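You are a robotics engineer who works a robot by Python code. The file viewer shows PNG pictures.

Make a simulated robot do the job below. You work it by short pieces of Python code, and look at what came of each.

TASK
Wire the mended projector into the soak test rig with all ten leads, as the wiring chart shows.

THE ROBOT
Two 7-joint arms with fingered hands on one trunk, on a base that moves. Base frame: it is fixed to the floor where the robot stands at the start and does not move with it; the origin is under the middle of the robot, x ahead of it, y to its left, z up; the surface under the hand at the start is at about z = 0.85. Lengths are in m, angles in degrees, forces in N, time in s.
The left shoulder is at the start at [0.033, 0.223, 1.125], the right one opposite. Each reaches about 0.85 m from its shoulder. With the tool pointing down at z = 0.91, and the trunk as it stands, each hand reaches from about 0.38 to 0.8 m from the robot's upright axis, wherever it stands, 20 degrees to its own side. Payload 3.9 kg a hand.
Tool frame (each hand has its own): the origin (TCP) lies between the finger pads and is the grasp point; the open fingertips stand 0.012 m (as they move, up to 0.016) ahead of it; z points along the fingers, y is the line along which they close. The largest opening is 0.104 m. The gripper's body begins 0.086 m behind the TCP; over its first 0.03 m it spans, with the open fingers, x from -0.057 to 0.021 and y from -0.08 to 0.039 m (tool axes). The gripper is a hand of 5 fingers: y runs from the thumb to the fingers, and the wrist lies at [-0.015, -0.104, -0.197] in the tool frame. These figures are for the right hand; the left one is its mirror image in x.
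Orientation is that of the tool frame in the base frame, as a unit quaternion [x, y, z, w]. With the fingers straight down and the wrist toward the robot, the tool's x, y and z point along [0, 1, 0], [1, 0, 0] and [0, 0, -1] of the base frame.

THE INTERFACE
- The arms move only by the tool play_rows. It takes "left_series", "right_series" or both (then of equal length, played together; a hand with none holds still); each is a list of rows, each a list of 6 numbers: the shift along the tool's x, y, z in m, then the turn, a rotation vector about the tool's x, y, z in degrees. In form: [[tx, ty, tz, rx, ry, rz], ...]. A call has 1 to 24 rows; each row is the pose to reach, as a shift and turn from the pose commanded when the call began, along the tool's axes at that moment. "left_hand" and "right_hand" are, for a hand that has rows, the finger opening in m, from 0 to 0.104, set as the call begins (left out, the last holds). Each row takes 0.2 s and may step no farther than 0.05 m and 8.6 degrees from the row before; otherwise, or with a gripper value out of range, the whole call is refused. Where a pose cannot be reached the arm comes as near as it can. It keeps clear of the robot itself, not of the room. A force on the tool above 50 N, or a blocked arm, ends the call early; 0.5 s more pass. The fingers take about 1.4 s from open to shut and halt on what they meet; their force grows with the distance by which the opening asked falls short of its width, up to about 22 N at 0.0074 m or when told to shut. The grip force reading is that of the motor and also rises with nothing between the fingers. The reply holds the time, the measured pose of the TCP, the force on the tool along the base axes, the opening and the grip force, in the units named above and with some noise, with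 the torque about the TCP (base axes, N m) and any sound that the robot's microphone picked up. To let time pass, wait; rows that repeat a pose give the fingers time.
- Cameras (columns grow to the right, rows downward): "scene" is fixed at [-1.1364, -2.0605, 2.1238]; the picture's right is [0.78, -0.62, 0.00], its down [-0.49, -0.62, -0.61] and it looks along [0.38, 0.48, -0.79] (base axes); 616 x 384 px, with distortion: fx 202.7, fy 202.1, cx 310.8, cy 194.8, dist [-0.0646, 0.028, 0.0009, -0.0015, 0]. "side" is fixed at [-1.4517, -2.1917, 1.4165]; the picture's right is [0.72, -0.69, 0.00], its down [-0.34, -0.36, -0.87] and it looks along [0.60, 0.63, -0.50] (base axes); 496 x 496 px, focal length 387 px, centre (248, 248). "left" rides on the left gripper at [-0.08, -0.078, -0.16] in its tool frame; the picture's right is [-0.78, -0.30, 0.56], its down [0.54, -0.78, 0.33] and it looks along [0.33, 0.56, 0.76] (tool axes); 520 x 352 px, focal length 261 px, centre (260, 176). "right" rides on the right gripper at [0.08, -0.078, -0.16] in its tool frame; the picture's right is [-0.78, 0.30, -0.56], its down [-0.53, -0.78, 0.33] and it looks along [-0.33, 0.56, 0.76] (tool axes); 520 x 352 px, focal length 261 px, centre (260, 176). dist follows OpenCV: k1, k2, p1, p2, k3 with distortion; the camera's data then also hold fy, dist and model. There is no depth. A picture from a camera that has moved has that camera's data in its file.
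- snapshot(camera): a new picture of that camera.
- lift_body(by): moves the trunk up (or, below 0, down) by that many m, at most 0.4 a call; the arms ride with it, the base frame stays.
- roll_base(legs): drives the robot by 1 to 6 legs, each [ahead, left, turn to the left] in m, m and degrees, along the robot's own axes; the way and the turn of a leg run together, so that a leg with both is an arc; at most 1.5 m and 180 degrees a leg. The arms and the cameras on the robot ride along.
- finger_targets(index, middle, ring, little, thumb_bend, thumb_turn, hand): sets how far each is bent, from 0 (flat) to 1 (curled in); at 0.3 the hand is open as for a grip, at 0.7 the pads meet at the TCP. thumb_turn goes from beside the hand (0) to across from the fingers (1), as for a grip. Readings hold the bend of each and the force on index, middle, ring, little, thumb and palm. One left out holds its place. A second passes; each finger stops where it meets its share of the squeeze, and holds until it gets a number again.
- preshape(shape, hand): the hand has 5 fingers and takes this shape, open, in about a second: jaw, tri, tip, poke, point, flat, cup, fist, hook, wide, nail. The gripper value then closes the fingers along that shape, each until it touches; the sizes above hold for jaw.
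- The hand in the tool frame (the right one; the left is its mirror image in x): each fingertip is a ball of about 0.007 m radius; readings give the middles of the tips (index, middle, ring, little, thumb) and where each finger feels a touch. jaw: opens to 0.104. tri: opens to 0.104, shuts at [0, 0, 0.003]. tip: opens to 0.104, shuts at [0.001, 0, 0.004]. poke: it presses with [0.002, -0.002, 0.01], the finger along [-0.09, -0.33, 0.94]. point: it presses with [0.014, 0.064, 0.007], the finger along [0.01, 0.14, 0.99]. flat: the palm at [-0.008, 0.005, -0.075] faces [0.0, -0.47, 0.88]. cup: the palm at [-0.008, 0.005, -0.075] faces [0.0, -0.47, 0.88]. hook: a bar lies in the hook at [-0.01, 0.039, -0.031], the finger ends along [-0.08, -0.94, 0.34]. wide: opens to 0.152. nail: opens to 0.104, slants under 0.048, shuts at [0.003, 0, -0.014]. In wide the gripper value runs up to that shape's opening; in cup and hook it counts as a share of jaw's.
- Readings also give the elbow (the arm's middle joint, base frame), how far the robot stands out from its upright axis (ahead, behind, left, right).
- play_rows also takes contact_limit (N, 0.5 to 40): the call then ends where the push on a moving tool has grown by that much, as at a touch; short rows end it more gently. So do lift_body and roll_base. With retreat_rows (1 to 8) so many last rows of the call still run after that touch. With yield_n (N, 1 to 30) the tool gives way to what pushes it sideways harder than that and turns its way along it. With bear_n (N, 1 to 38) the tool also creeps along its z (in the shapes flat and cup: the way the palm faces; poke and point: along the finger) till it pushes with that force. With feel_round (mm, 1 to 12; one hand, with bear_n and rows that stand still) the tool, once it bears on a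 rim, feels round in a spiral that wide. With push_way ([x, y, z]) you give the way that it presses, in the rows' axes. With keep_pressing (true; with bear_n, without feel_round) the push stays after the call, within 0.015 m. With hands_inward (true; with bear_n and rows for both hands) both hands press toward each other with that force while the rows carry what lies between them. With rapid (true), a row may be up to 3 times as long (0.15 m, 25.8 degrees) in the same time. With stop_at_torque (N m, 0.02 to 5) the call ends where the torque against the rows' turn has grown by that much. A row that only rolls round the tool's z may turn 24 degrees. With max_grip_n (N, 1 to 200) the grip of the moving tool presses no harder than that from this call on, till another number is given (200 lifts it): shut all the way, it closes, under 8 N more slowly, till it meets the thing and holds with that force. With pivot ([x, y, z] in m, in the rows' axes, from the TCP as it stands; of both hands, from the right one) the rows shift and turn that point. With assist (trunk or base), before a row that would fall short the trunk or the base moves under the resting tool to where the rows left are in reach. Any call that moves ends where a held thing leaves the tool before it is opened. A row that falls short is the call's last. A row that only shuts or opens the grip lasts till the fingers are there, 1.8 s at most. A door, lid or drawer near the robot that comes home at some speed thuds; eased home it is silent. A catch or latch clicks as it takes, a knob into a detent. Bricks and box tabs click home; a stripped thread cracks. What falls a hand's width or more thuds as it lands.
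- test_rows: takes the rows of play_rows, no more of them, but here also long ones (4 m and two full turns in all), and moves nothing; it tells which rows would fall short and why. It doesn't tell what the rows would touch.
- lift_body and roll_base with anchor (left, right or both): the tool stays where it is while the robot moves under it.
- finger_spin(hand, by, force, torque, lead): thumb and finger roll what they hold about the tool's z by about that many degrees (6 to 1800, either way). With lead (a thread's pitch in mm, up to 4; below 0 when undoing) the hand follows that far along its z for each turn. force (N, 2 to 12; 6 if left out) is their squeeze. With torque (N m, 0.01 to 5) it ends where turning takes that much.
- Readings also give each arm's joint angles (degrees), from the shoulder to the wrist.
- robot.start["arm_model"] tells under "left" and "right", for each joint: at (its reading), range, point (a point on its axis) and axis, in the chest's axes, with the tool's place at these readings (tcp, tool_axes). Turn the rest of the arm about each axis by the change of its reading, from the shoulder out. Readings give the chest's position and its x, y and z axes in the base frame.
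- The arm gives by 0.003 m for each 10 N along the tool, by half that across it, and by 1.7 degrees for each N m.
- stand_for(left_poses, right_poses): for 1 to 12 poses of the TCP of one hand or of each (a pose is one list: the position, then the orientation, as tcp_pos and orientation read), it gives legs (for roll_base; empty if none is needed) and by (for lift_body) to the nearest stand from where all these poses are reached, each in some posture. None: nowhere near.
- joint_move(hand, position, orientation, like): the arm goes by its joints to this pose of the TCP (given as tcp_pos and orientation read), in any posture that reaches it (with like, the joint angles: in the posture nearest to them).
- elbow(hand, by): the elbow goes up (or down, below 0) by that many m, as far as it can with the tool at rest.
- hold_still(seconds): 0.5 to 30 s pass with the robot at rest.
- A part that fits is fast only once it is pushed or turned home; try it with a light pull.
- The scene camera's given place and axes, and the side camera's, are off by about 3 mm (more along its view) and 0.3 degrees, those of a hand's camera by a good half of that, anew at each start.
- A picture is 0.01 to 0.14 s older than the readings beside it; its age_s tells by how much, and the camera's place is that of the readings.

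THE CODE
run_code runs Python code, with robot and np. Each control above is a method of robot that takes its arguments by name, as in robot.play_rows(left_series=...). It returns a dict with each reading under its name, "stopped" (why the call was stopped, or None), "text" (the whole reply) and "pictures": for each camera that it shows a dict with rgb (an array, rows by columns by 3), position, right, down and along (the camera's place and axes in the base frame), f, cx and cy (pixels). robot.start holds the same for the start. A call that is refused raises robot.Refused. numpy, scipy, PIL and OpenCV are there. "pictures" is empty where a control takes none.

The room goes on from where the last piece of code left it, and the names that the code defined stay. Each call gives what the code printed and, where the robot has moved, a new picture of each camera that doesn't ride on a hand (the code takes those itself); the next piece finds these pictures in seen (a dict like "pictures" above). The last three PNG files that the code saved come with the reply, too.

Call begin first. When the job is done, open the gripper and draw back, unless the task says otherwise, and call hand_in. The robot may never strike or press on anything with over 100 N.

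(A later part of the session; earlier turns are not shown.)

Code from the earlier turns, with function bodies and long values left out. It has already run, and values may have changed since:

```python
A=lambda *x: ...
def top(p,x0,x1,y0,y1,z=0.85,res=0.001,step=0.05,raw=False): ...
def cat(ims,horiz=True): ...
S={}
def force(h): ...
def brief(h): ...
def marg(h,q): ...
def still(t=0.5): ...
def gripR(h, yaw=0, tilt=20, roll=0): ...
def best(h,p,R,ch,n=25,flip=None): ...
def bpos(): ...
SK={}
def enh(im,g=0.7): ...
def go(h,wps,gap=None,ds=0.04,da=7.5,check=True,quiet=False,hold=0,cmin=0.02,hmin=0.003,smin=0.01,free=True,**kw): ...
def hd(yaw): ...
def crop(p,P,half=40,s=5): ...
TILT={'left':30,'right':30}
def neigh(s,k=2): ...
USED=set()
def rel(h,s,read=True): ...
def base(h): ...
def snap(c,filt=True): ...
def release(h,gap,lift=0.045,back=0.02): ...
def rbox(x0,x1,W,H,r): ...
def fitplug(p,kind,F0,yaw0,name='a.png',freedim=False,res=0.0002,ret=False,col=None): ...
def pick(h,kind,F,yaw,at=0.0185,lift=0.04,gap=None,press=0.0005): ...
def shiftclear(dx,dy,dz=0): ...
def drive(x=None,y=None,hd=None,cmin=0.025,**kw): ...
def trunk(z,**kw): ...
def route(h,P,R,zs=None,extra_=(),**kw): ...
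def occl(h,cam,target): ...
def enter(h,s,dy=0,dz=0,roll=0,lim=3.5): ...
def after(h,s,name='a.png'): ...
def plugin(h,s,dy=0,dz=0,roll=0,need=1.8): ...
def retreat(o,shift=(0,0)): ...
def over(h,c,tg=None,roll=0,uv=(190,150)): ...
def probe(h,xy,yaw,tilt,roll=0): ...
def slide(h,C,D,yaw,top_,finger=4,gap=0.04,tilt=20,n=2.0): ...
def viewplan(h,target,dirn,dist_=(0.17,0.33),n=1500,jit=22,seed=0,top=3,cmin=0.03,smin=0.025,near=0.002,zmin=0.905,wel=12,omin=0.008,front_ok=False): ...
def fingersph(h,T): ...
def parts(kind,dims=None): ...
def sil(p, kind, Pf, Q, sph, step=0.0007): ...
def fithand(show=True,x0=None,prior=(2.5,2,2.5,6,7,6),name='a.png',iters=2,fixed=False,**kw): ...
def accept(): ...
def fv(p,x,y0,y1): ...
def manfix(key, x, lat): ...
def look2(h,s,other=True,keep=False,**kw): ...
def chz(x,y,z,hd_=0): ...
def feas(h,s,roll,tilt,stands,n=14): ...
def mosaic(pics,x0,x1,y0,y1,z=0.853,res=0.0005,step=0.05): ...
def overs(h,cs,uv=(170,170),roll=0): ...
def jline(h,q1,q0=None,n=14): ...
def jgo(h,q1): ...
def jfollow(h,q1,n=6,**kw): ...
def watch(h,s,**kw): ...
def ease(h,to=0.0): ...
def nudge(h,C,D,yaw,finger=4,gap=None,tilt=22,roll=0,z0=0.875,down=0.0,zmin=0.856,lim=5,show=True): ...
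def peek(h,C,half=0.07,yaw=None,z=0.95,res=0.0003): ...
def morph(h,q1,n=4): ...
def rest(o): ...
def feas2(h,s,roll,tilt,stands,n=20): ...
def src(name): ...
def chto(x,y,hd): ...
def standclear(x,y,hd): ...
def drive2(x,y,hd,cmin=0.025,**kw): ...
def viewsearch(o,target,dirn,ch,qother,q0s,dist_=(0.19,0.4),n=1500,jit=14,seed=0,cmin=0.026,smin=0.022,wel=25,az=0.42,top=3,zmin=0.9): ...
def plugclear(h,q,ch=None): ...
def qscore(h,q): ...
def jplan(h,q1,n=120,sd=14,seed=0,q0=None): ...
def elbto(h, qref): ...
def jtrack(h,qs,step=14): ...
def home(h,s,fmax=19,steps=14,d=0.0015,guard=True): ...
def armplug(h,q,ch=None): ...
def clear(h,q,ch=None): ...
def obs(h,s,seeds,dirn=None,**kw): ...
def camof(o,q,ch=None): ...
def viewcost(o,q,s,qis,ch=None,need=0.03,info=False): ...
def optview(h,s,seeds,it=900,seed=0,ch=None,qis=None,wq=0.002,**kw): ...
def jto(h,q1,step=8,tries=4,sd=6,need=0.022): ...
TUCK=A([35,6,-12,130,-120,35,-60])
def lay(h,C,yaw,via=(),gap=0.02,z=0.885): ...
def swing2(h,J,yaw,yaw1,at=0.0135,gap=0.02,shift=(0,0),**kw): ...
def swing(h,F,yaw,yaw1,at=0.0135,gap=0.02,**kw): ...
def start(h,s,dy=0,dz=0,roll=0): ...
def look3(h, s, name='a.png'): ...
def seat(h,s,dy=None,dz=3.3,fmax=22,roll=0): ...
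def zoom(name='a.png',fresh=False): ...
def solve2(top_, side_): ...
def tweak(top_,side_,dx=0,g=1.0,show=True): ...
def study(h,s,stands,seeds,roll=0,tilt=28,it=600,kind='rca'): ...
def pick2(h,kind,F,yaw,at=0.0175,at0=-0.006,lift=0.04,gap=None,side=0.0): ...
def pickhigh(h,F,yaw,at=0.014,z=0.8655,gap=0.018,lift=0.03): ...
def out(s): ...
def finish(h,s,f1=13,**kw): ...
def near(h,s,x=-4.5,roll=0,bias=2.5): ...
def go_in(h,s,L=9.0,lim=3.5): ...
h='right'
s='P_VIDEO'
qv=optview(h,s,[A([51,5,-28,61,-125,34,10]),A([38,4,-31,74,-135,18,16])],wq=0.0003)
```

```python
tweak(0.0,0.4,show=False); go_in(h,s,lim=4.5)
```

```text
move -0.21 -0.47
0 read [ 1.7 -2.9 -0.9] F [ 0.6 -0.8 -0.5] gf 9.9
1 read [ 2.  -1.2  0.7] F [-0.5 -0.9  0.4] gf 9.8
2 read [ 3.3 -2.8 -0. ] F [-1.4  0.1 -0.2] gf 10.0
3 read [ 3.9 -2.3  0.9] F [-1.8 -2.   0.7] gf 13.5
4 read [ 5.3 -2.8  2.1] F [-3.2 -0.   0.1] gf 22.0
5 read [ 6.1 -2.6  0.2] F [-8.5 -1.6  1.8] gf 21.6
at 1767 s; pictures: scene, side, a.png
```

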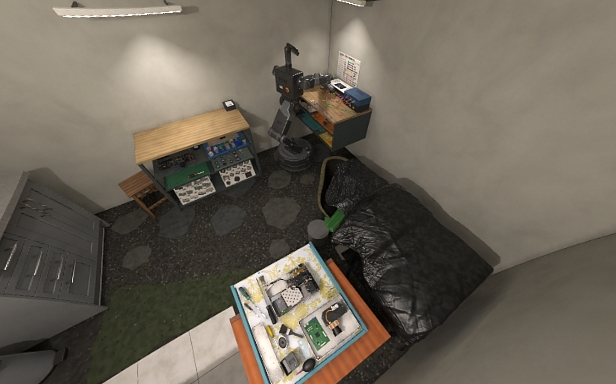

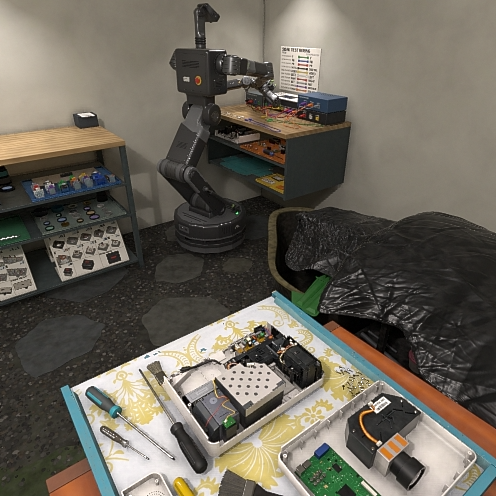

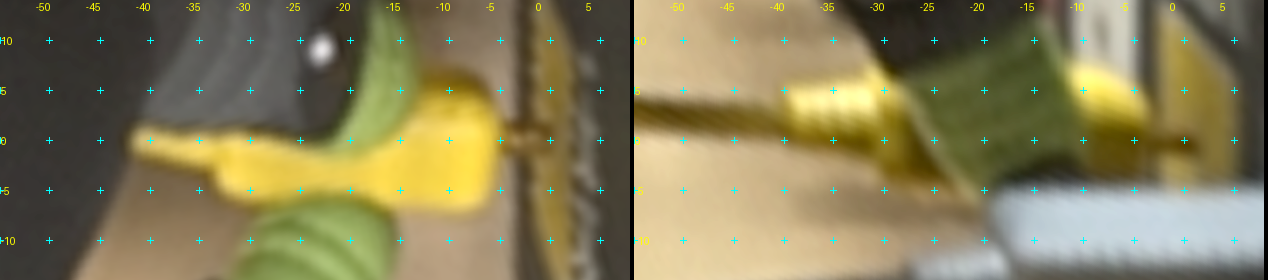

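```python
P,R=base(h); go(h,(P+A(0,0.0005,0),R),check=False,free=False,quiet=True,hold=1)
got=home(h,s,fmax=13,steps=6,guard=False); look3(h,s); print(got)
```

```text
0 read [ 5.8 -1.9  0.2] F [-9.  -0.9  1.2] gf 21.3
1 read [ 7.3 -2.3  1. ] F [-11.7  -1.6   2.2] gf 21.9
2 read [ 9.8 -2.9  1.6] F [-12.1  -3.2   2. ] gf 22.1
3 read [10.2 -1.6  1.2] F [-13.7  -3.    2.1] gf 22.4
False
at 1770 s; pictures: scene, side, a.png
```

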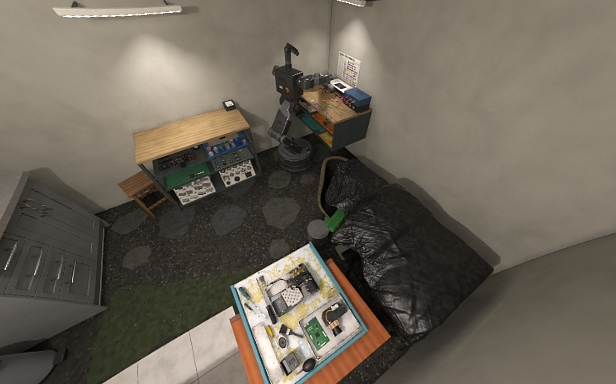

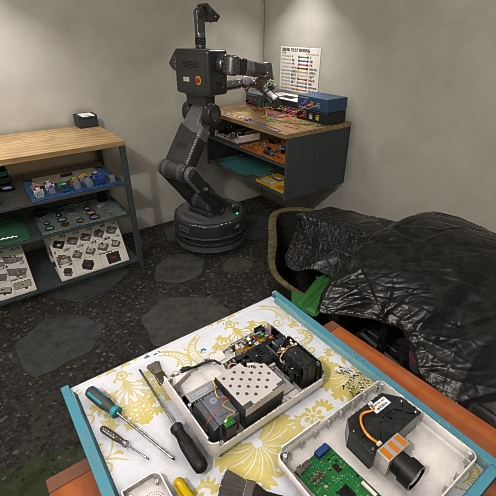

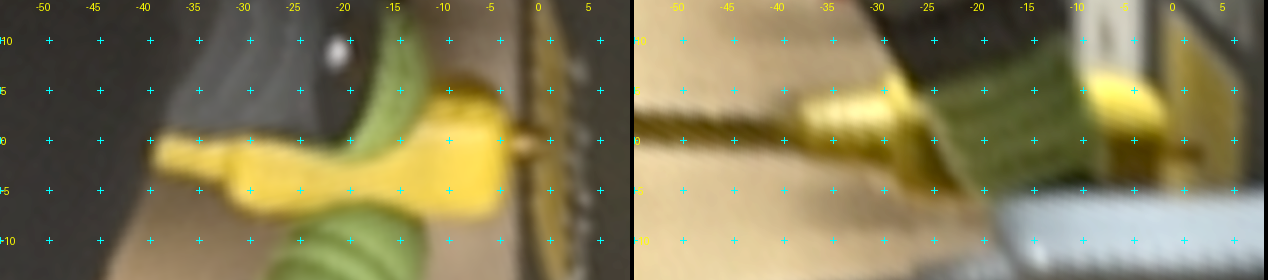

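```python
P,R=base(h); go(h,(P+A(-0.0005,0.001,-0.001),R),check=False,free=False,quiet=True,hold=2); print(force(h).round(1)); look3(h,s,'b.png')
got=home(h,s,fmax=13.5,steps=4,guard=False); look3(h,s); print(got)
```

```text
[-13.7  -4.4   2.3]
0 read [10.2 -1.2  0.7] F [-14.3  -4.4   2.3] gf 21.5
False
at 1772 s; pictures: scene, side, b.png, a.png
```

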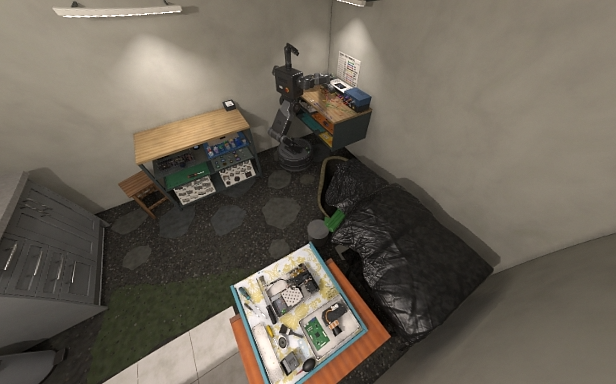

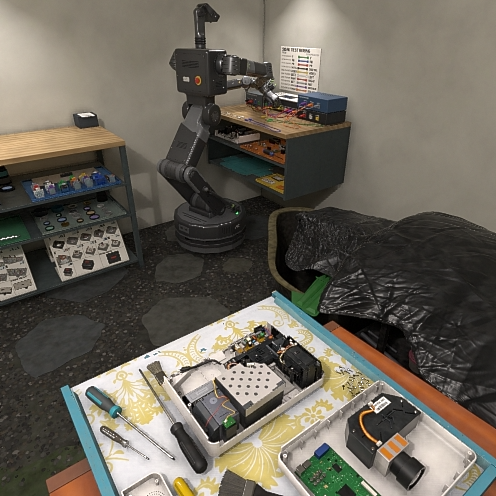

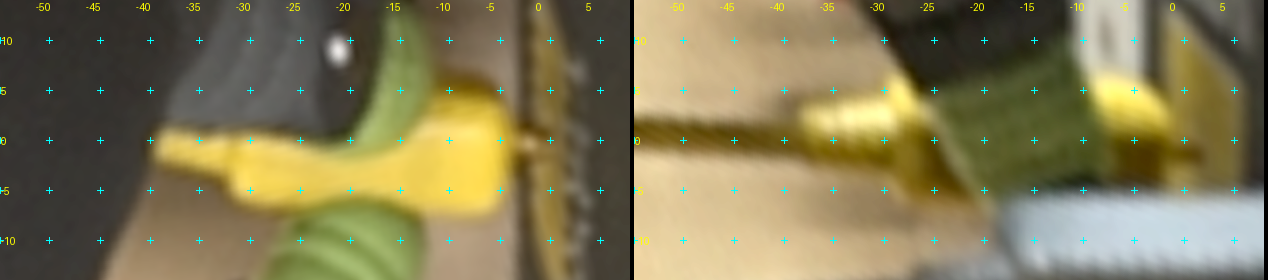

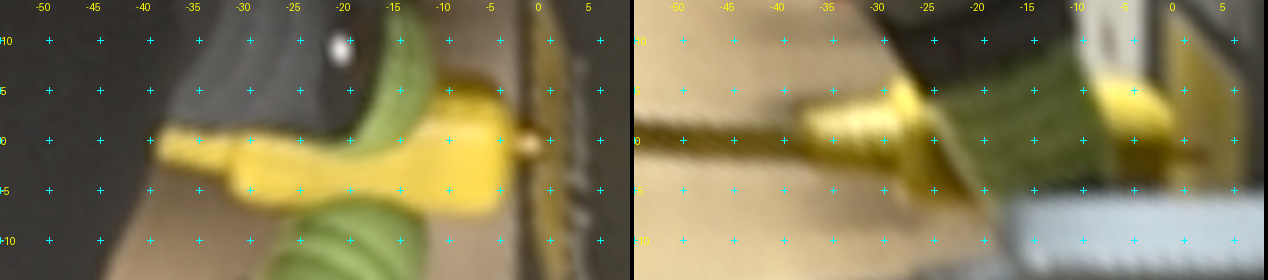

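```python
for i in range(3):
    P,R=base(h); r=go(h,(P+A(0,-0.001,0.0006),R),check=False,free=False,quiet=True,hold=2); print(force(h).round(1), rel(h,s))
    if 'heard' in r['text']: break
look3(h,s)
```

```text
[-15.2  -4.1   1.7] [10.2 -1.6  0.2]
[-14.1  -2.6   0.4] [ 9.8 -3.2  1.3]
[-13.9  -1.8  -0.5] [10.  -3.6  1.7]
at 1774 s; pictures: scene, side, a.png
```

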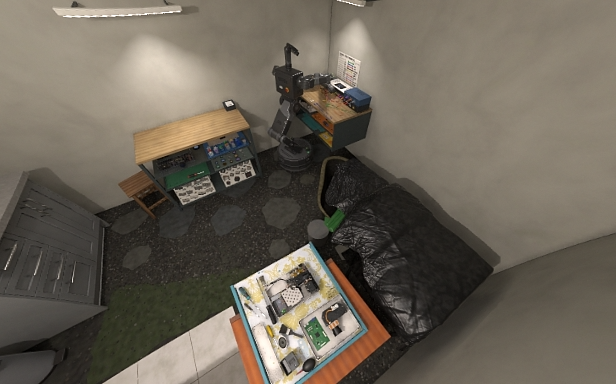

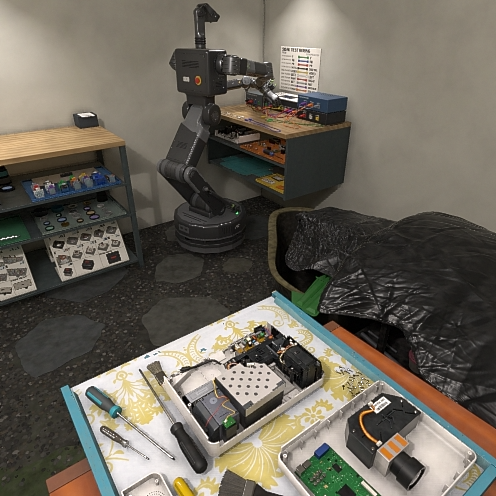

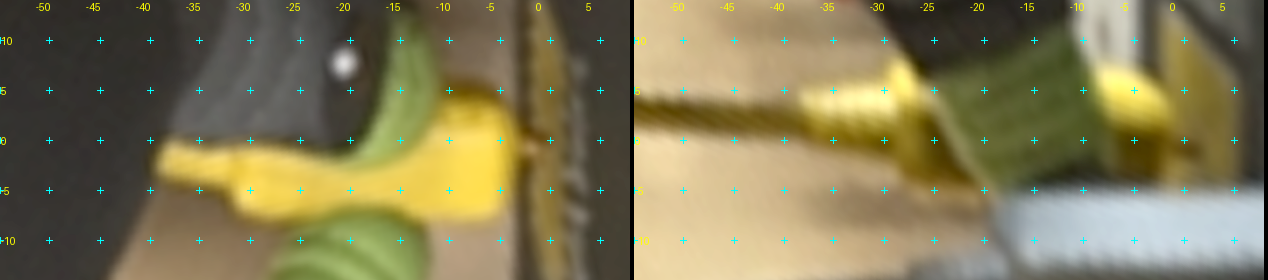

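```python
b=snap('right'); a=snap('left')
cat([crop(b,SK[s]+A(-0.03,0,0),90,4),crop(a,SK[s]+A(-0.03,0,0),60,6)]).save('a.png')
brief(h); print(S['right_finger_tips'] if 'right_finger_tips' in S else [k for k in S if 'right' in k])
```

```text
right tcp [ 0.7543 -0.1213  0.8919] F [-13.9  -1.8  -0.5] gap 0.0043 gf 21.9 ff [22.5, 0.1, 0.1, 0.0, 20.3, 0.0] elb [ 0.51 -0.25  1.15] q [82.2, 3.6, -108.4, 52.8, -122.3, 99.8, -4.2] stop: None
['right_tcp_pos', 'right_orientation', 'right_force', 'right_torque', 'right_finger_gap', 'right_gripper_force', 'right_shape', 'right_bend', 'right_finger forces', 'right_fingertips', 'right_joint angles', 'right_elbow', "right joints allow a turn about the tool's z of", 'right_mean force', 'stopped in row 13 (right hand)', 'stopped in row 9 (right hand)', 'stopped in row 8 (right hand)', 'right_touch', 'stopped in row 12 (right hand)', 'stopped in row 10 (right hand)', 'stopped in row 18 (right hand)', 'stopped in row 11 (right hand)', 'stopped in row 1 (right hand)', 'stopped in row 16 (right hand)', 'stopped in row 5 (right hand)', 'stopped in row 4 (right hand)', 'stopped in row 15 (right hand)']
at 1774 s; pictures: a.png
```

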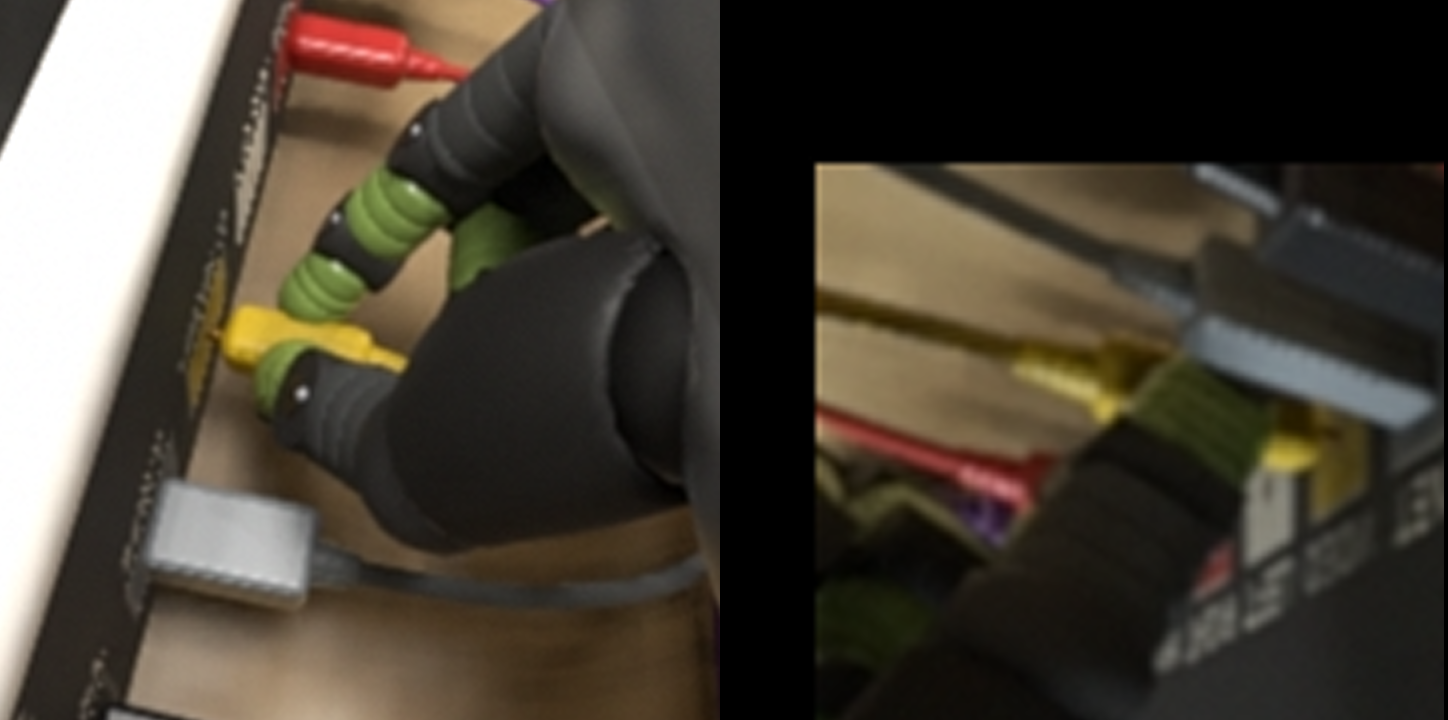

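```python
P,R=base(h); r=go(h,(P+A(0,0.0007,-0.0008),R),check=False,free=False,quiet=True,hold=2); print(force(h).round(1))
got=home(h,s,fmax=16.5,steps=4,d=0.001,guard=False); look3(h,s); print(got)
```

```text
[-14.   -1.1   0.4]
0 read [ 9.9 -2.4  1.6] F [-15.2  -2.1   0.4] gf 22.1
1 read [10.3 -2.2  1.5] F [-16.3  -2.    0.5] gf 21.8
  >> heard: snap
2 read [15.2 -4.8  1.4] F [-11.9  -2.5   1.6] gf 22.1
3 read [15.1 -4.7  1.4] F [-12.2  -3.1  -0.3] gf 21.6
True
at 1778 s; pictures: scene, side, a.png
```

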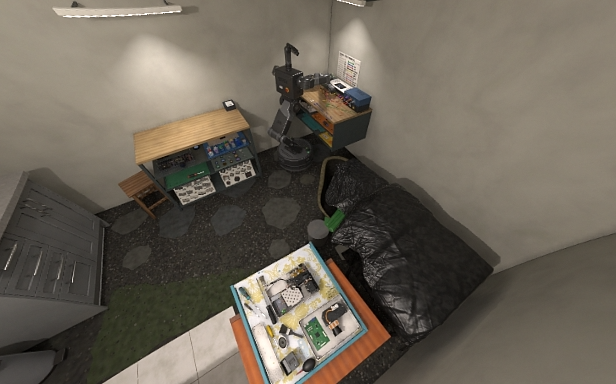

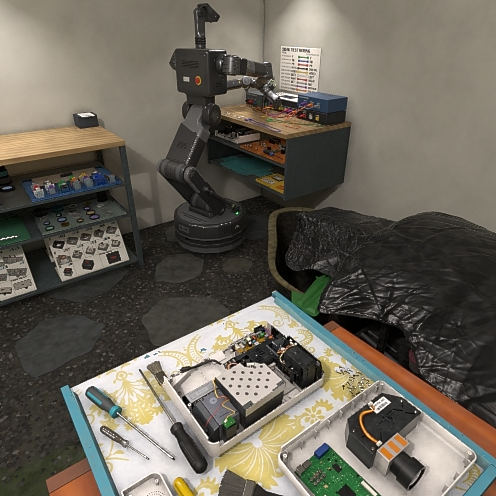

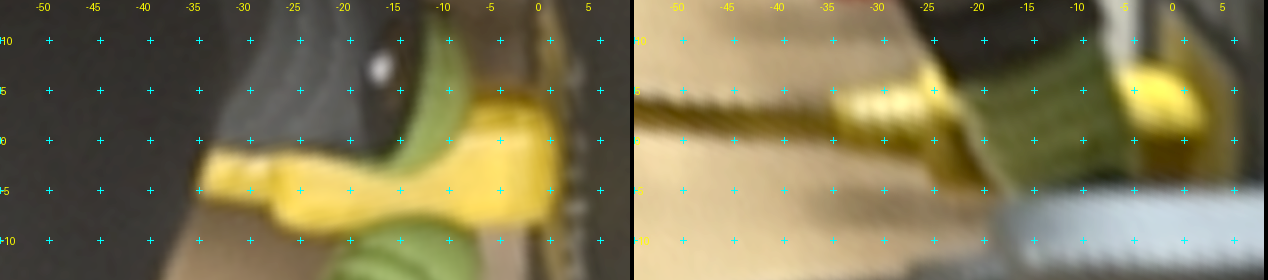

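```python
USED.add(s); print(out(s)); release(h,0.019,**out(s)); still(); look3(h,s)
```

```text
{'lift': 0.04, 'back': 0.02}
eased [-0.4 -0.3 -0.3]
right tcp [ 0.7572 -0.1204  0.8907] F [ 0.1  0.2 -0.1] gap 0.0192 gf 0.0 ff [0.0, 0.0, 0.1, 0.0, 0.0, 0.0] elb [ 0.51 -0.25  1.16] q [82.2, 3.9, -108.5, 53.5, -122.6, 99.8, -3.4] stop: None
right tcp [ 0.7364 -0.1204  0.9308] F [-0.2 -0.6  0.4] gap 0.0192 gf 0.1 ff [0.1, 0.0, 0.0, 0.1, 0.1, 0.0] elb [ 0.52 -0.27  1.18] q [86.6, 7.5, -106.8, 64.3, -120.4, 105.8, 0.1] stop: None
at 1786 s; pictures: scene, side, a.png
```

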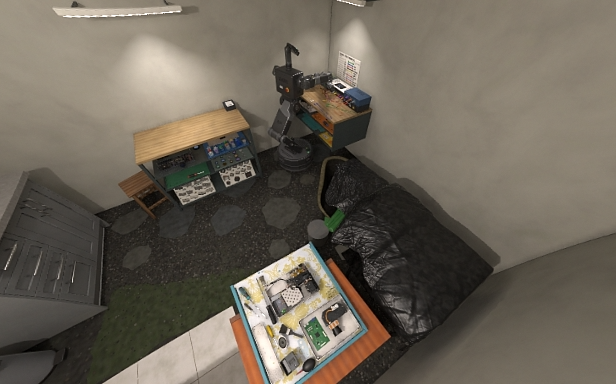

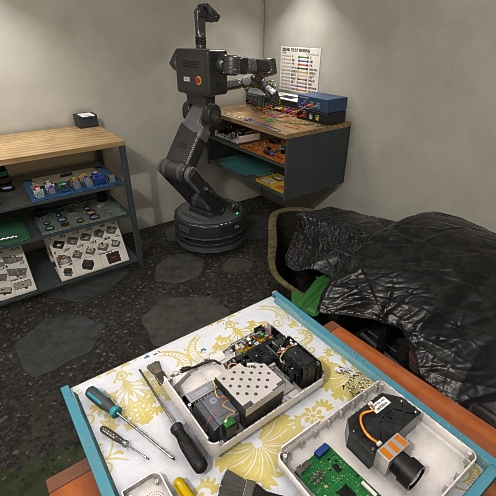

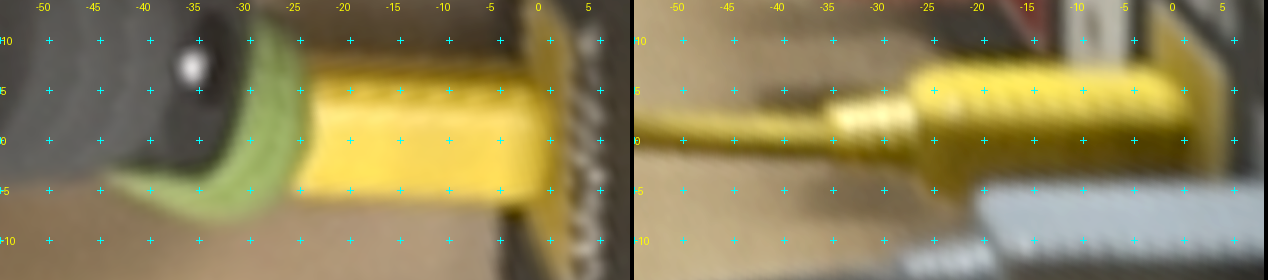

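```python
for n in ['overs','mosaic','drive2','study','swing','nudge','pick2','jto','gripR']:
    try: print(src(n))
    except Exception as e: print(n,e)
jto('left',TUCK,step=10)
```

```text
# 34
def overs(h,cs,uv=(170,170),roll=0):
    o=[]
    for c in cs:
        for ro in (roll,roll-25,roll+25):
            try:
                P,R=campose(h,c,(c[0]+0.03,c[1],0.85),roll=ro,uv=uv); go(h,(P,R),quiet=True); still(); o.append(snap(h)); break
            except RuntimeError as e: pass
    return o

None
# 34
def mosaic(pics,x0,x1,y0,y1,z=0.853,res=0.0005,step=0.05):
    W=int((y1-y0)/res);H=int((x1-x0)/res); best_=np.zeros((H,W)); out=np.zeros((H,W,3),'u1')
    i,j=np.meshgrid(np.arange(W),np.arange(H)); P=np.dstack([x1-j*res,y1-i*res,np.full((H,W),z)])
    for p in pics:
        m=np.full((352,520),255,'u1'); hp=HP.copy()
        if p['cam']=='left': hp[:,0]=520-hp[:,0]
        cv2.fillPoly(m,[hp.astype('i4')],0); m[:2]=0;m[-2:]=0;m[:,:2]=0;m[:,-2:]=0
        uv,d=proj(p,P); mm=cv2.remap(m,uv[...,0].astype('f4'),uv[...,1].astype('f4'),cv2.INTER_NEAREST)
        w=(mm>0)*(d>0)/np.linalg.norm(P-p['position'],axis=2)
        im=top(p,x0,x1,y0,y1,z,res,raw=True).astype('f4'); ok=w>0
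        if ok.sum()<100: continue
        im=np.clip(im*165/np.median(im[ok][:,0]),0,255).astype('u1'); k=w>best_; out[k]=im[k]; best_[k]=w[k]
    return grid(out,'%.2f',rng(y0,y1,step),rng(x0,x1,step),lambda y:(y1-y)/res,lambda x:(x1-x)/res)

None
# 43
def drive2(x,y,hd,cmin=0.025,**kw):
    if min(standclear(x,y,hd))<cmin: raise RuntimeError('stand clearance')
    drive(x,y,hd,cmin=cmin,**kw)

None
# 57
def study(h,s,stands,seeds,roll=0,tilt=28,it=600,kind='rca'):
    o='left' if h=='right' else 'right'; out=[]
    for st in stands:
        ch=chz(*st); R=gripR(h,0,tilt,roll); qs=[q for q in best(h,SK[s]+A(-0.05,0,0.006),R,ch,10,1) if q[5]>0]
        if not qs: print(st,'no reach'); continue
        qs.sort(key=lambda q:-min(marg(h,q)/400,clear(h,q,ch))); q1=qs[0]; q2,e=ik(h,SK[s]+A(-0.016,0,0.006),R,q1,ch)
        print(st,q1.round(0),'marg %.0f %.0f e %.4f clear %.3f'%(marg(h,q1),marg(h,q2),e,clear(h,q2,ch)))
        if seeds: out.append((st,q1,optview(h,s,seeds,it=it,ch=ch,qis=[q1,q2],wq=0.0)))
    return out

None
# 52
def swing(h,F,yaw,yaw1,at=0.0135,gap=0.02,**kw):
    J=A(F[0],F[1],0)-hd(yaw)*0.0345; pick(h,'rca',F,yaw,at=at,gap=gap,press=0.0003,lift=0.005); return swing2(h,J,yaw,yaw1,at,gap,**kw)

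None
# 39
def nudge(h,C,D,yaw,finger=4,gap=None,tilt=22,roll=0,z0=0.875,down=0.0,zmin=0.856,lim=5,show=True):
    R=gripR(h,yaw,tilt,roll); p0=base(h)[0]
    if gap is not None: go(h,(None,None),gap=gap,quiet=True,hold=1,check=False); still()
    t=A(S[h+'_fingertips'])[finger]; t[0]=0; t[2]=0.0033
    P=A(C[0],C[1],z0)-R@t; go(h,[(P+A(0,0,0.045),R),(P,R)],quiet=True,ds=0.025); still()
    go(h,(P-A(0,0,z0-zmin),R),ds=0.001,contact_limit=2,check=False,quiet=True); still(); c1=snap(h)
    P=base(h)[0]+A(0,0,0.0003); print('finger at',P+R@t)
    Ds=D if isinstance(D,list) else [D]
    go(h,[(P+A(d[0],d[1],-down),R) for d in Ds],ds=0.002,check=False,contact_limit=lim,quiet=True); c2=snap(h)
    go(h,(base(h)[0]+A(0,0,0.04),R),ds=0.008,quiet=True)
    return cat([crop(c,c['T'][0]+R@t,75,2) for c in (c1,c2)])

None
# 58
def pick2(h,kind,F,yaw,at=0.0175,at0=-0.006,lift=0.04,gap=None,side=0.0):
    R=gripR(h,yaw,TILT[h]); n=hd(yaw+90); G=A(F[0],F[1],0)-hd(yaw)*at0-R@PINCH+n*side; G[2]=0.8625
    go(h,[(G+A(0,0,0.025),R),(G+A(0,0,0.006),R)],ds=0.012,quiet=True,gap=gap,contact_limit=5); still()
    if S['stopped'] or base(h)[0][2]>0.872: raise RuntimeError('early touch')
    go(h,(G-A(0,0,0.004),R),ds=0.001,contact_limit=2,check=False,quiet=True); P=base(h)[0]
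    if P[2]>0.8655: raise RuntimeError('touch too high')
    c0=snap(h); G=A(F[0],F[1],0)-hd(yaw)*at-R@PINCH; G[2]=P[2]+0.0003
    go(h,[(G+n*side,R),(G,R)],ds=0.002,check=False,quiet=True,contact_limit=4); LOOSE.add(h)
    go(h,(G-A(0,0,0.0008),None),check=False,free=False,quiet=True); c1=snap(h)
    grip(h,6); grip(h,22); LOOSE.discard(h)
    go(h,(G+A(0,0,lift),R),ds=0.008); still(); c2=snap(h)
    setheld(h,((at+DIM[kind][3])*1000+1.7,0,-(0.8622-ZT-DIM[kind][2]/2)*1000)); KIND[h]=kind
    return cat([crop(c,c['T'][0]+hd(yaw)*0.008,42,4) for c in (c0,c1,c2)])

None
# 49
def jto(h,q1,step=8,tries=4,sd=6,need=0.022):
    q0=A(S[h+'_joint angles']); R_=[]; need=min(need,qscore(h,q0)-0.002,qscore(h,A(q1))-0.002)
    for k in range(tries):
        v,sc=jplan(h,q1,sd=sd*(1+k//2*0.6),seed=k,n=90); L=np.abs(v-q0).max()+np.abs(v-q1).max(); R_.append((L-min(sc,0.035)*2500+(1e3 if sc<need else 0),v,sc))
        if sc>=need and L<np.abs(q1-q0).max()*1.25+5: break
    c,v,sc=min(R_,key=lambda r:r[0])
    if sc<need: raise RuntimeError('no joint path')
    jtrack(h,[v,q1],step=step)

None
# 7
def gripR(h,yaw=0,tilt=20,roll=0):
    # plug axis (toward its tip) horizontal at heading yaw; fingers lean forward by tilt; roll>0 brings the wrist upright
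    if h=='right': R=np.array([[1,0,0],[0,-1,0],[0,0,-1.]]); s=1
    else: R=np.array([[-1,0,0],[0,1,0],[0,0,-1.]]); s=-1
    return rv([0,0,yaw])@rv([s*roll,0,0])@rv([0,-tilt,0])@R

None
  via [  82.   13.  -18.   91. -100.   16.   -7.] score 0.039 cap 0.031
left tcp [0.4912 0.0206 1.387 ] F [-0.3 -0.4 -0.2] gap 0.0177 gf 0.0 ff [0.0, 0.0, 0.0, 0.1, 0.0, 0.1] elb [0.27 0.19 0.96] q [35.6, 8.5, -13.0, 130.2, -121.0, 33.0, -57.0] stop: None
at 1805 s; pictures: scene, side
```

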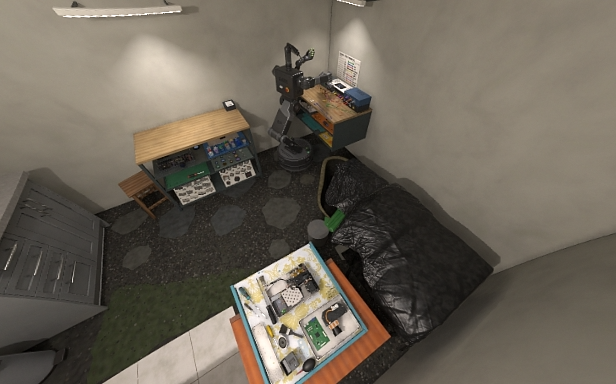

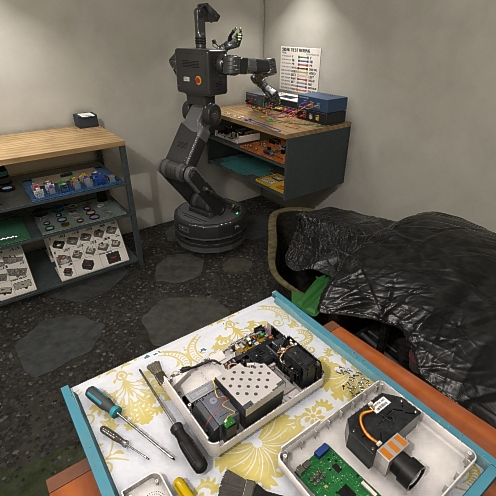

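```python
P,R=base(h); go(h,(P+A(-0.04,0,0.05),R),quiet=True)
pics=overs('right',[(0.60,0.08,1.13),(0.52,-0.08,1.13),(0.54,-0.25,1.13),(0.58,-0.42,1.15)])
print(len(pics)); brief('right')
mosaic(pics,0.38,0.80,-0.62,0.33,res=0.0006).save('a.png')
```

```text
4
right tcp [ 0.5952 -0.4903  0.969 ] F [-0.5 -0.1 -0.1] gap 0.0192 gf 0.1 ff [0.0, 0.0, 0.0, 0.1, 0.0, 0.1] elb [ 0.3  -0.65  1.21] q [105.5, 90.9, -108.3, 105.7, -97.2, 71.2, -148.6] stop: None
at 1817 s; pictures: scene, side, a.png
```

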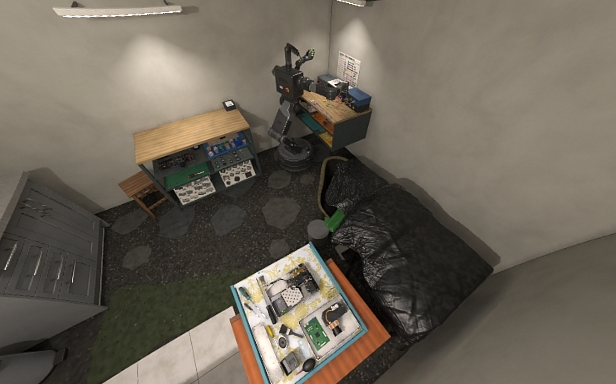

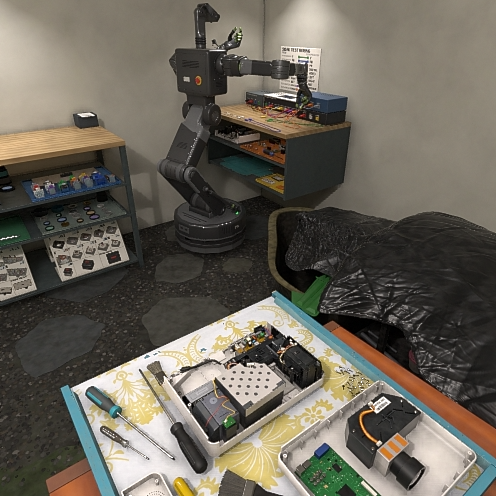

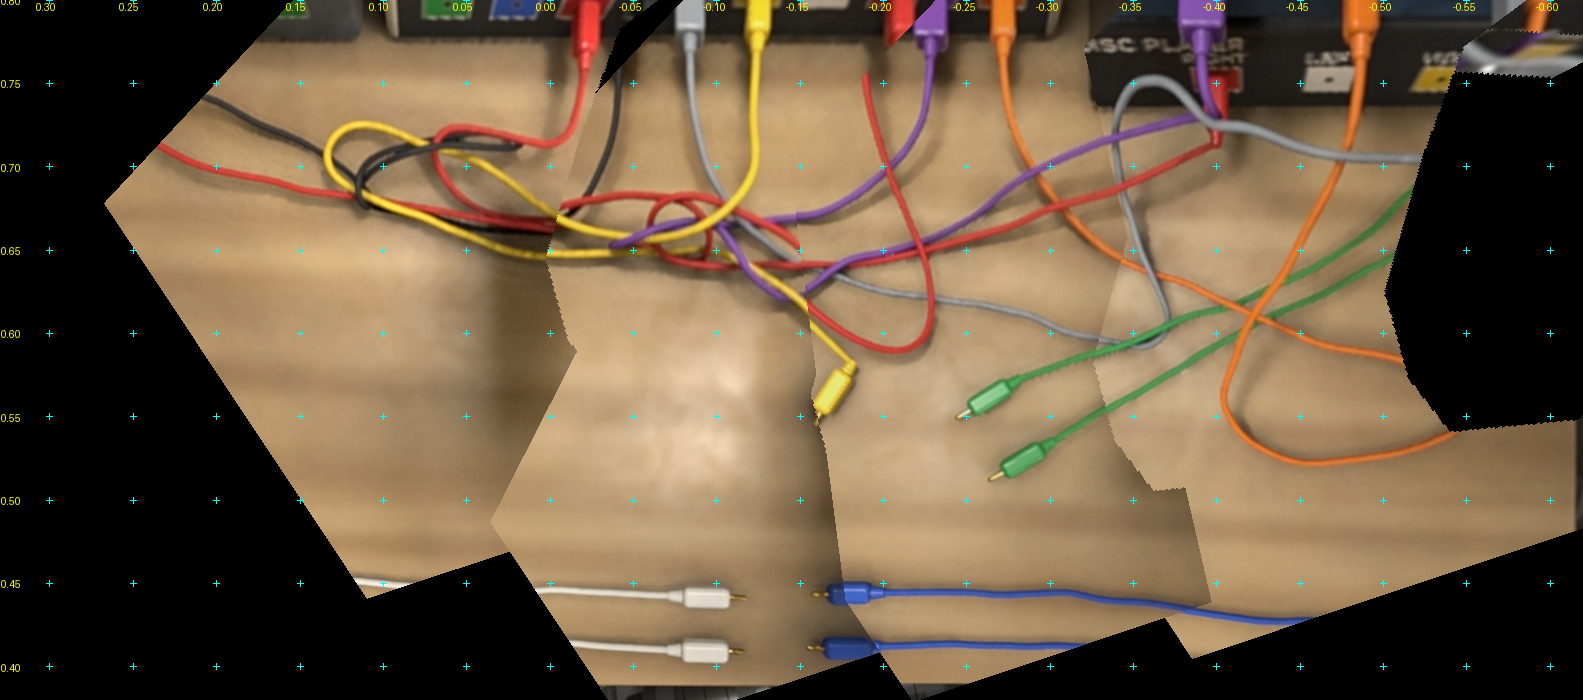

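```python
h='right'; s='D_VIDEO'; CAMZ=0.90; print(SK[s])
stands=[(0.10,-0.40,1.196,10),(0.12,-0.42,1.196,5),(0.14,-0.42,1.196,0),(0.12,-0.38,1.196,0)]
o=study(h,s,stands,[A([34,-5,-23,75,-138,20,9])],tilt=35,it=600)
for st in stands:
    ch=chz(*st)
    qs=best(h,A(0.565,-0.172,0.865),gripR(h,148,35),ch,10,1)
    print(st,[(q.round(0),round(marg(h,q)),round(clear(h,q,ch),3)) for q in qs if q[5]>0][:2])
```

```text
[ 0.7331 -0.5213  0.8838]
(0.1, -0.4, 1.196, 10) [  98.   20. -127.   92. -119.   91.   11.] marg 20 20 e 0.0000 clear 0.041
   cost 7.54 pen 0.00 D 0.38 el 8 az 22 uv [60. 34.] cl [0.043 0.032 0.064 0.081 0.034] q [  22.   -6.  -16.   90. -130.   17.   -9.] cam [ 0.583 -0.174  0.934]
(0.12, -0.42, 1.196, 5) [  97.   11. -126.   89. -118.   92.   11.] marg 21 21 e 0.0000 clear 0.041
   cost 7.69 pen 0.00 D 0.37 el 10 az 23 uv [67. 43.] cl [0.039 0.031 0.046 0.091 0.049] q [  16.    1.  -15.  101. -135.   17.   -6.] cam [ 0.579 -0.181  0.949]
(0.14, -0.42, 1.196, 0) [  97.    6. -125.   89. -118.   93.   11.] marg 22 22 e 0.0000 clear 0.041
   cost 12.31 pen 5.40 D 0.31 el 14 az 46 uv [443.  44.] cl [0.064 0.063 0.037 0.037 0.06 ] q [   8.   19.  -39.  123. -129.   39.  -13.] cam [ 0.507 -0.31   0.96 ]
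(0.12, -0.38, 1.196, 0) [  95.   13. -122.   89. -123.   92.    6.] marg 23 25 e 0.0000 clear 0.041
   cost 8.00 pen 0.00 D 0.40 el 7 az 16 uv [65. 44.] cl [0.035 0.033 0.117 0.062 0.033] q [  23.   11.  -16.   97. -151.   30.   37.] cam [ 0.61  -0.136  0.933]
(0.1, -0.4, 1.196, 10) [(array([  96.,   -5., -143.,   60.,   25.,   28.,  128.]), 4, np.float64(0.042)), (array([  81.,    6., -107.,   60.,  -45.,   32.,  168.]), 4, np.float64(0.042))]
(0.12, -0.42, 1.196, 5) [(array([  81.,   -3., -109.,   54.,  -42.,   33.,  167.]), 5, np.float64(0.042)), (array([  95.,  -14., -144.,   54.,   26.,   30.,  130.]), 3, np.float64(0.042))]
(0.14, -0.42, 1.196, 0) [(array([  81.,   -9., -111.,   54.,  -40.,   32.,  166.]), 6, np.float64(0.042)), (array([  95.,  -19., -143.,   54.,   26.,   30.,  130.]), 4, np.float64(0.042))]
(0.12, -0.38, 1.196, 0) [(array([  77.,   -2., -102.,   56.,  -52.,   38.,  168.]), 4, np.float64(0.042)), (array([  96.,  -14., -144.,   56.,   25.,   32.,  127.]), 3, np.float64(0.042))]
at 1817 s; pictures: none, as the robot has not moved
```

```python
for st in [(0.04,-0.40,1.196,10),(0.04,-0.30,1.196,10),(0.04,-0.2,1.196,10),(0.10,-0.30,1.196,10),(0.10,-0.2,1.196,10),(0.02,-0.42,1.196,0),(0.10,-0.40,1.196,10)]:
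    ch=chz(*st)
    for yw in (148,138):
        qs=best(h,A(0.565,-0.172,0.865),gripR(h,yw,35),ch,14,1)
        qs=[q for q in qs if q[5]>0]; qs.sort(key=lambda q:-marg(h,q))
        print(st,yw,[(q.round(0).tolist(),round(marg(h,q)),round(float(clear(h,q,ch)),3)) for q in qs][:2])
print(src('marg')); print(LIM if 'LIM' in globals() else '')
```

```text
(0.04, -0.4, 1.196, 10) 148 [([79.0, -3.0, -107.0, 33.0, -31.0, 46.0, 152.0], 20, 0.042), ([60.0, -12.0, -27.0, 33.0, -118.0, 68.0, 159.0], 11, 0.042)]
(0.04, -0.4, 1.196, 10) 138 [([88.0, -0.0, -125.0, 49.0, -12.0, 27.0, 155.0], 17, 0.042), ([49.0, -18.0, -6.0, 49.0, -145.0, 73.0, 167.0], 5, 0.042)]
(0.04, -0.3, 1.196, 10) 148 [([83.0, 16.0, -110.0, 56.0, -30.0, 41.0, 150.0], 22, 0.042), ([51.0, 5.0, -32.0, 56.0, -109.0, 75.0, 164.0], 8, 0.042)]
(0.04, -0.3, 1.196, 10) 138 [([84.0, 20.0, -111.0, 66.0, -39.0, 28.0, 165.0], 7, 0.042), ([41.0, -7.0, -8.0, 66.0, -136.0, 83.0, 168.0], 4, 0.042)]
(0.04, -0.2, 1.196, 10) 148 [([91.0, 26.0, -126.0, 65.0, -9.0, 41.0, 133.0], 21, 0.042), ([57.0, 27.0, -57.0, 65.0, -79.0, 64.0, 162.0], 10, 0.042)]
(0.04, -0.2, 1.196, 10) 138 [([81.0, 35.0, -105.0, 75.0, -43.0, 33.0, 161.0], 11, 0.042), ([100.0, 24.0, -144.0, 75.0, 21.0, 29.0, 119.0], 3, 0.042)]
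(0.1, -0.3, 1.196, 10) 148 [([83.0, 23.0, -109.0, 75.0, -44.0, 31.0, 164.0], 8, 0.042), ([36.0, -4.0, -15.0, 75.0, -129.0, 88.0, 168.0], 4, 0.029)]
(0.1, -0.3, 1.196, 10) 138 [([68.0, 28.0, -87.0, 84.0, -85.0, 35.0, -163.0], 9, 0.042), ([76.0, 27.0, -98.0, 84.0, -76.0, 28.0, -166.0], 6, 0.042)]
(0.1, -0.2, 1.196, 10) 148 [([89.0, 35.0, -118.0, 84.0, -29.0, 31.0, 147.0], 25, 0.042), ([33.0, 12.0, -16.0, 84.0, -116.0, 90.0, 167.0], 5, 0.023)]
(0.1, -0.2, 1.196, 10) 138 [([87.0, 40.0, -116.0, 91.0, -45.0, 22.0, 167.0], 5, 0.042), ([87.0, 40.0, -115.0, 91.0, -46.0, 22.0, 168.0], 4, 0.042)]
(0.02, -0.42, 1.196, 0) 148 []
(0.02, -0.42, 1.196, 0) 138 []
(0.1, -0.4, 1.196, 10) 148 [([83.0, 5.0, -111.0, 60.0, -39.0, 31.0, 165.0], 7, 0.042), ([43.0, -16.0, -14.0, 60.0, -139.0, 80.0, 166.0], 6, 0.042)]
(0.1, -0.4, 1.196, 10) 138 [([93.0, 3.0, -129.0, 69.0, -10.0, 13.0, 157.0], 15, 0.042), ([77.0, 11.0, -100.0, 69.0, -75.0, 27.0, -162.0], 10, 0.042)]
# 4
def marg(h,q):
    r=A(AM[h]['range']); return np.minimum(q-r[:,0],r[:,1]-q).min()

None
at 1817 s; pictures: none, as the robot has not moved
```

```python
h='right'; TILT[h]=35
go(h,(A(0.55,-0.10,1.02),gripR(h,60,35)))
drive2(0.105,-0.40,10); print(bpos()); brief(h)
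```

```text
right tcp [ 0.5493 -0.1008  1.0205] F [ 0.   0.4 -0.4] gap 0.0192 gf 0.1 ff [0.0, 0.0, 0.0, 0.1, 0.0, 0.0] elb [ 0.51 -0.43  1.2 ] q [89.7, 36.6, -97.8, 137.2, -143.7, 100.4, -24.4] stop: None
   left clear 0.092 tcp [ 0.483 -0.286  1.387] elb [ 0.27 -0.1   0.96]
   right clear 0.161 tcp [ 0.532 -0.413  1.021] elb [ 0.46 -0.74  1.2 ]
base [ 0.1084 -0.3974 10.25  ] None [0.444, 0.351, 0.327, 0.469]
[ 0.1084 -0.3974 10.25  ]
right tcp [ 0.5346 -0.4111  1.0209] F [1.1 0.2 0.5] gap 0.0192 gf 0.2 ff [0.1, 0.1, 0.1, 0.0, 0.0, 0.1] elb [ 0.47 -0.74  1.2 ] q [89.8, 36.7, -97.9, 137.3, -143.7, 100.3, -24.5] stop: None
at 1823 s; pictures: scene, side
```

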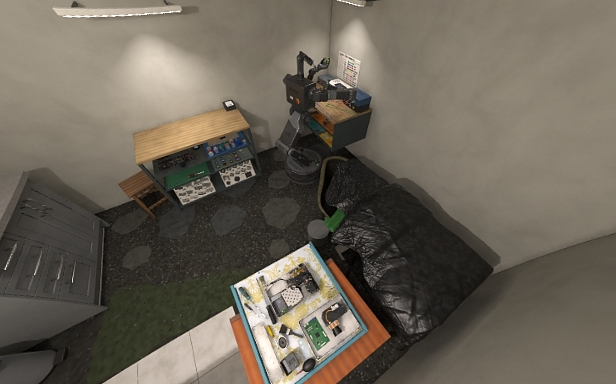

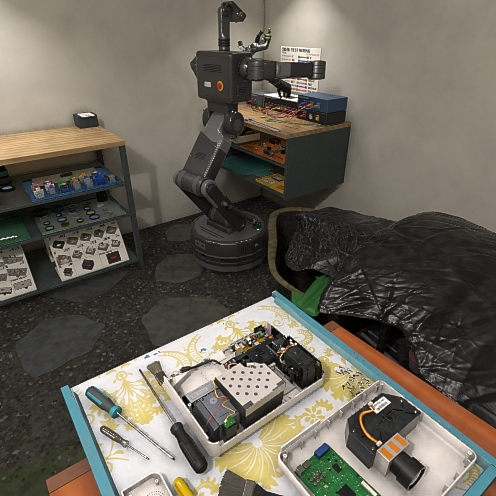

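```python
go(h,[(A(0.56,-0.25,1.0),gripR(h,90,35)),(A(0.575,-0.19,0.94),gripR(h,130,35))],gap=0.024); still()
b=snap(h)
F,yaw,im=fitplug(b,'rca',A(0.553,-0.164),148); print(F,yaw)
cat([im,enh(top(b,0.50,0.68,-0.26,-0.08,z=0.856,res=0.0003,step=0.02),0.8)]).save('a.png')
```

```text
right tcp [ 0.5736 -0.1894  0.9401] F [ 0.7  0.2 -0.2] gap 0.0232 gf 0.0 ff [0.0, 0.0, 0.0, 0.0, 0.0, 0.0] elb [ 0.49 -0.62  1.22] q [94.0, 14.3, -116.0, 83.7, -84.9, 15.9, -129.3] stop: None
  plug front [ 0.5531 -0.1644  0.8561] yaw 158.0 score 53 []
[ 0.5531 -0.1644  0.8561] 157.98048161288133
at 1827 s; pictures: scene, side, a.png
```

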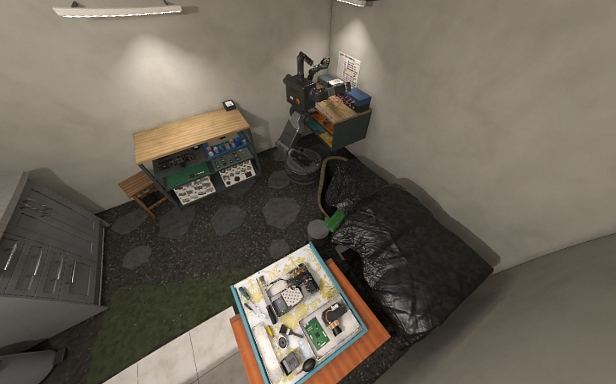

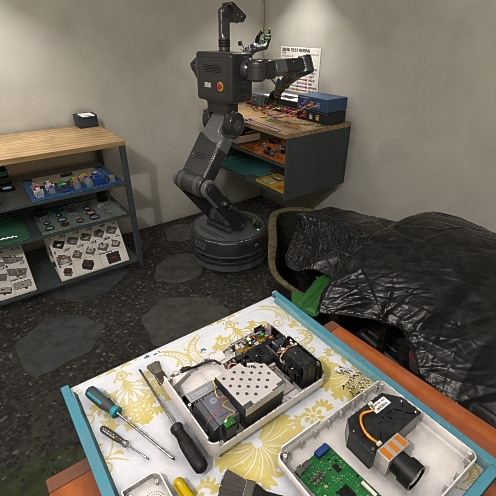

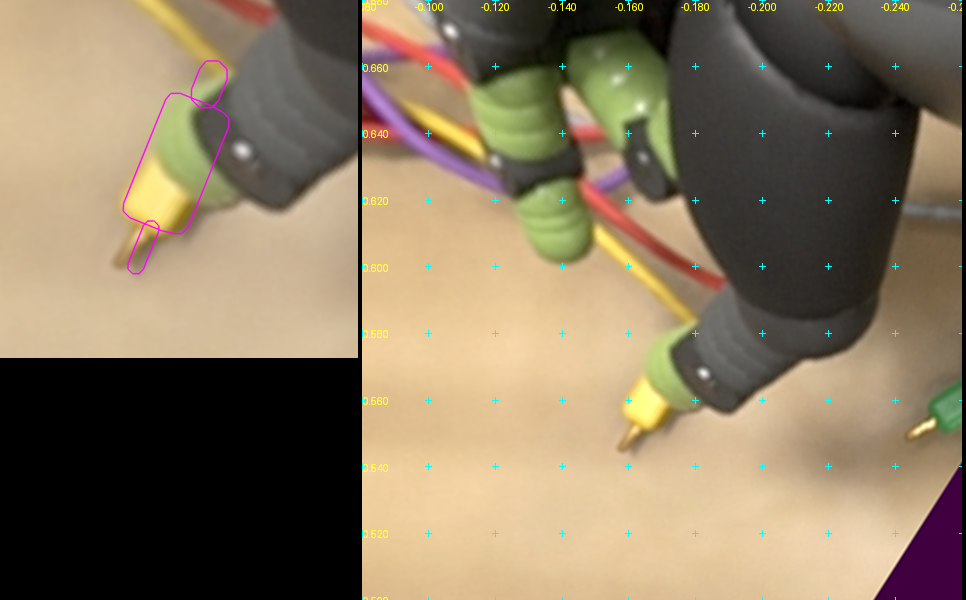

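```python
F0=A(0.5535,-0.1635); R=gripR(h,135,35)
go(h,(A(F0[0],F0[1],0.905)-hd(135)*0.045+hd(225)*0.0,R)); still()
b=snap(h)
F,yaw,im=fitplug(b,'rca',F0,148); print(F,yaw)
cat([im,enh(top(b,0.50,0.68,-0.26,-0.08,z=0.856,res=0.0003,step=0.02),0.8)]).save('a.png')
```

```text
right tcp [ 0.5845 -0.1965  0.9055] F [ 0.1 -0.1 -0.1] gap 0.0232 gf 0.1 ff [0.0, 0.0, 0.1, 0.0, 0.0, 0.0] elb [ 0.49 -0.62  1.16] q [83.0, 15.2, -105.6, 75.1, -73.5, 23.5, -155.9] stop: None
  plug front [ 0.5532 -0.1641  0.8561] yaw 146.2 score 211 []
[ 0.5532 -0.1641  0.8561] 146.16630828323073
at 1829 s; pictures: scene, side, a.png
```

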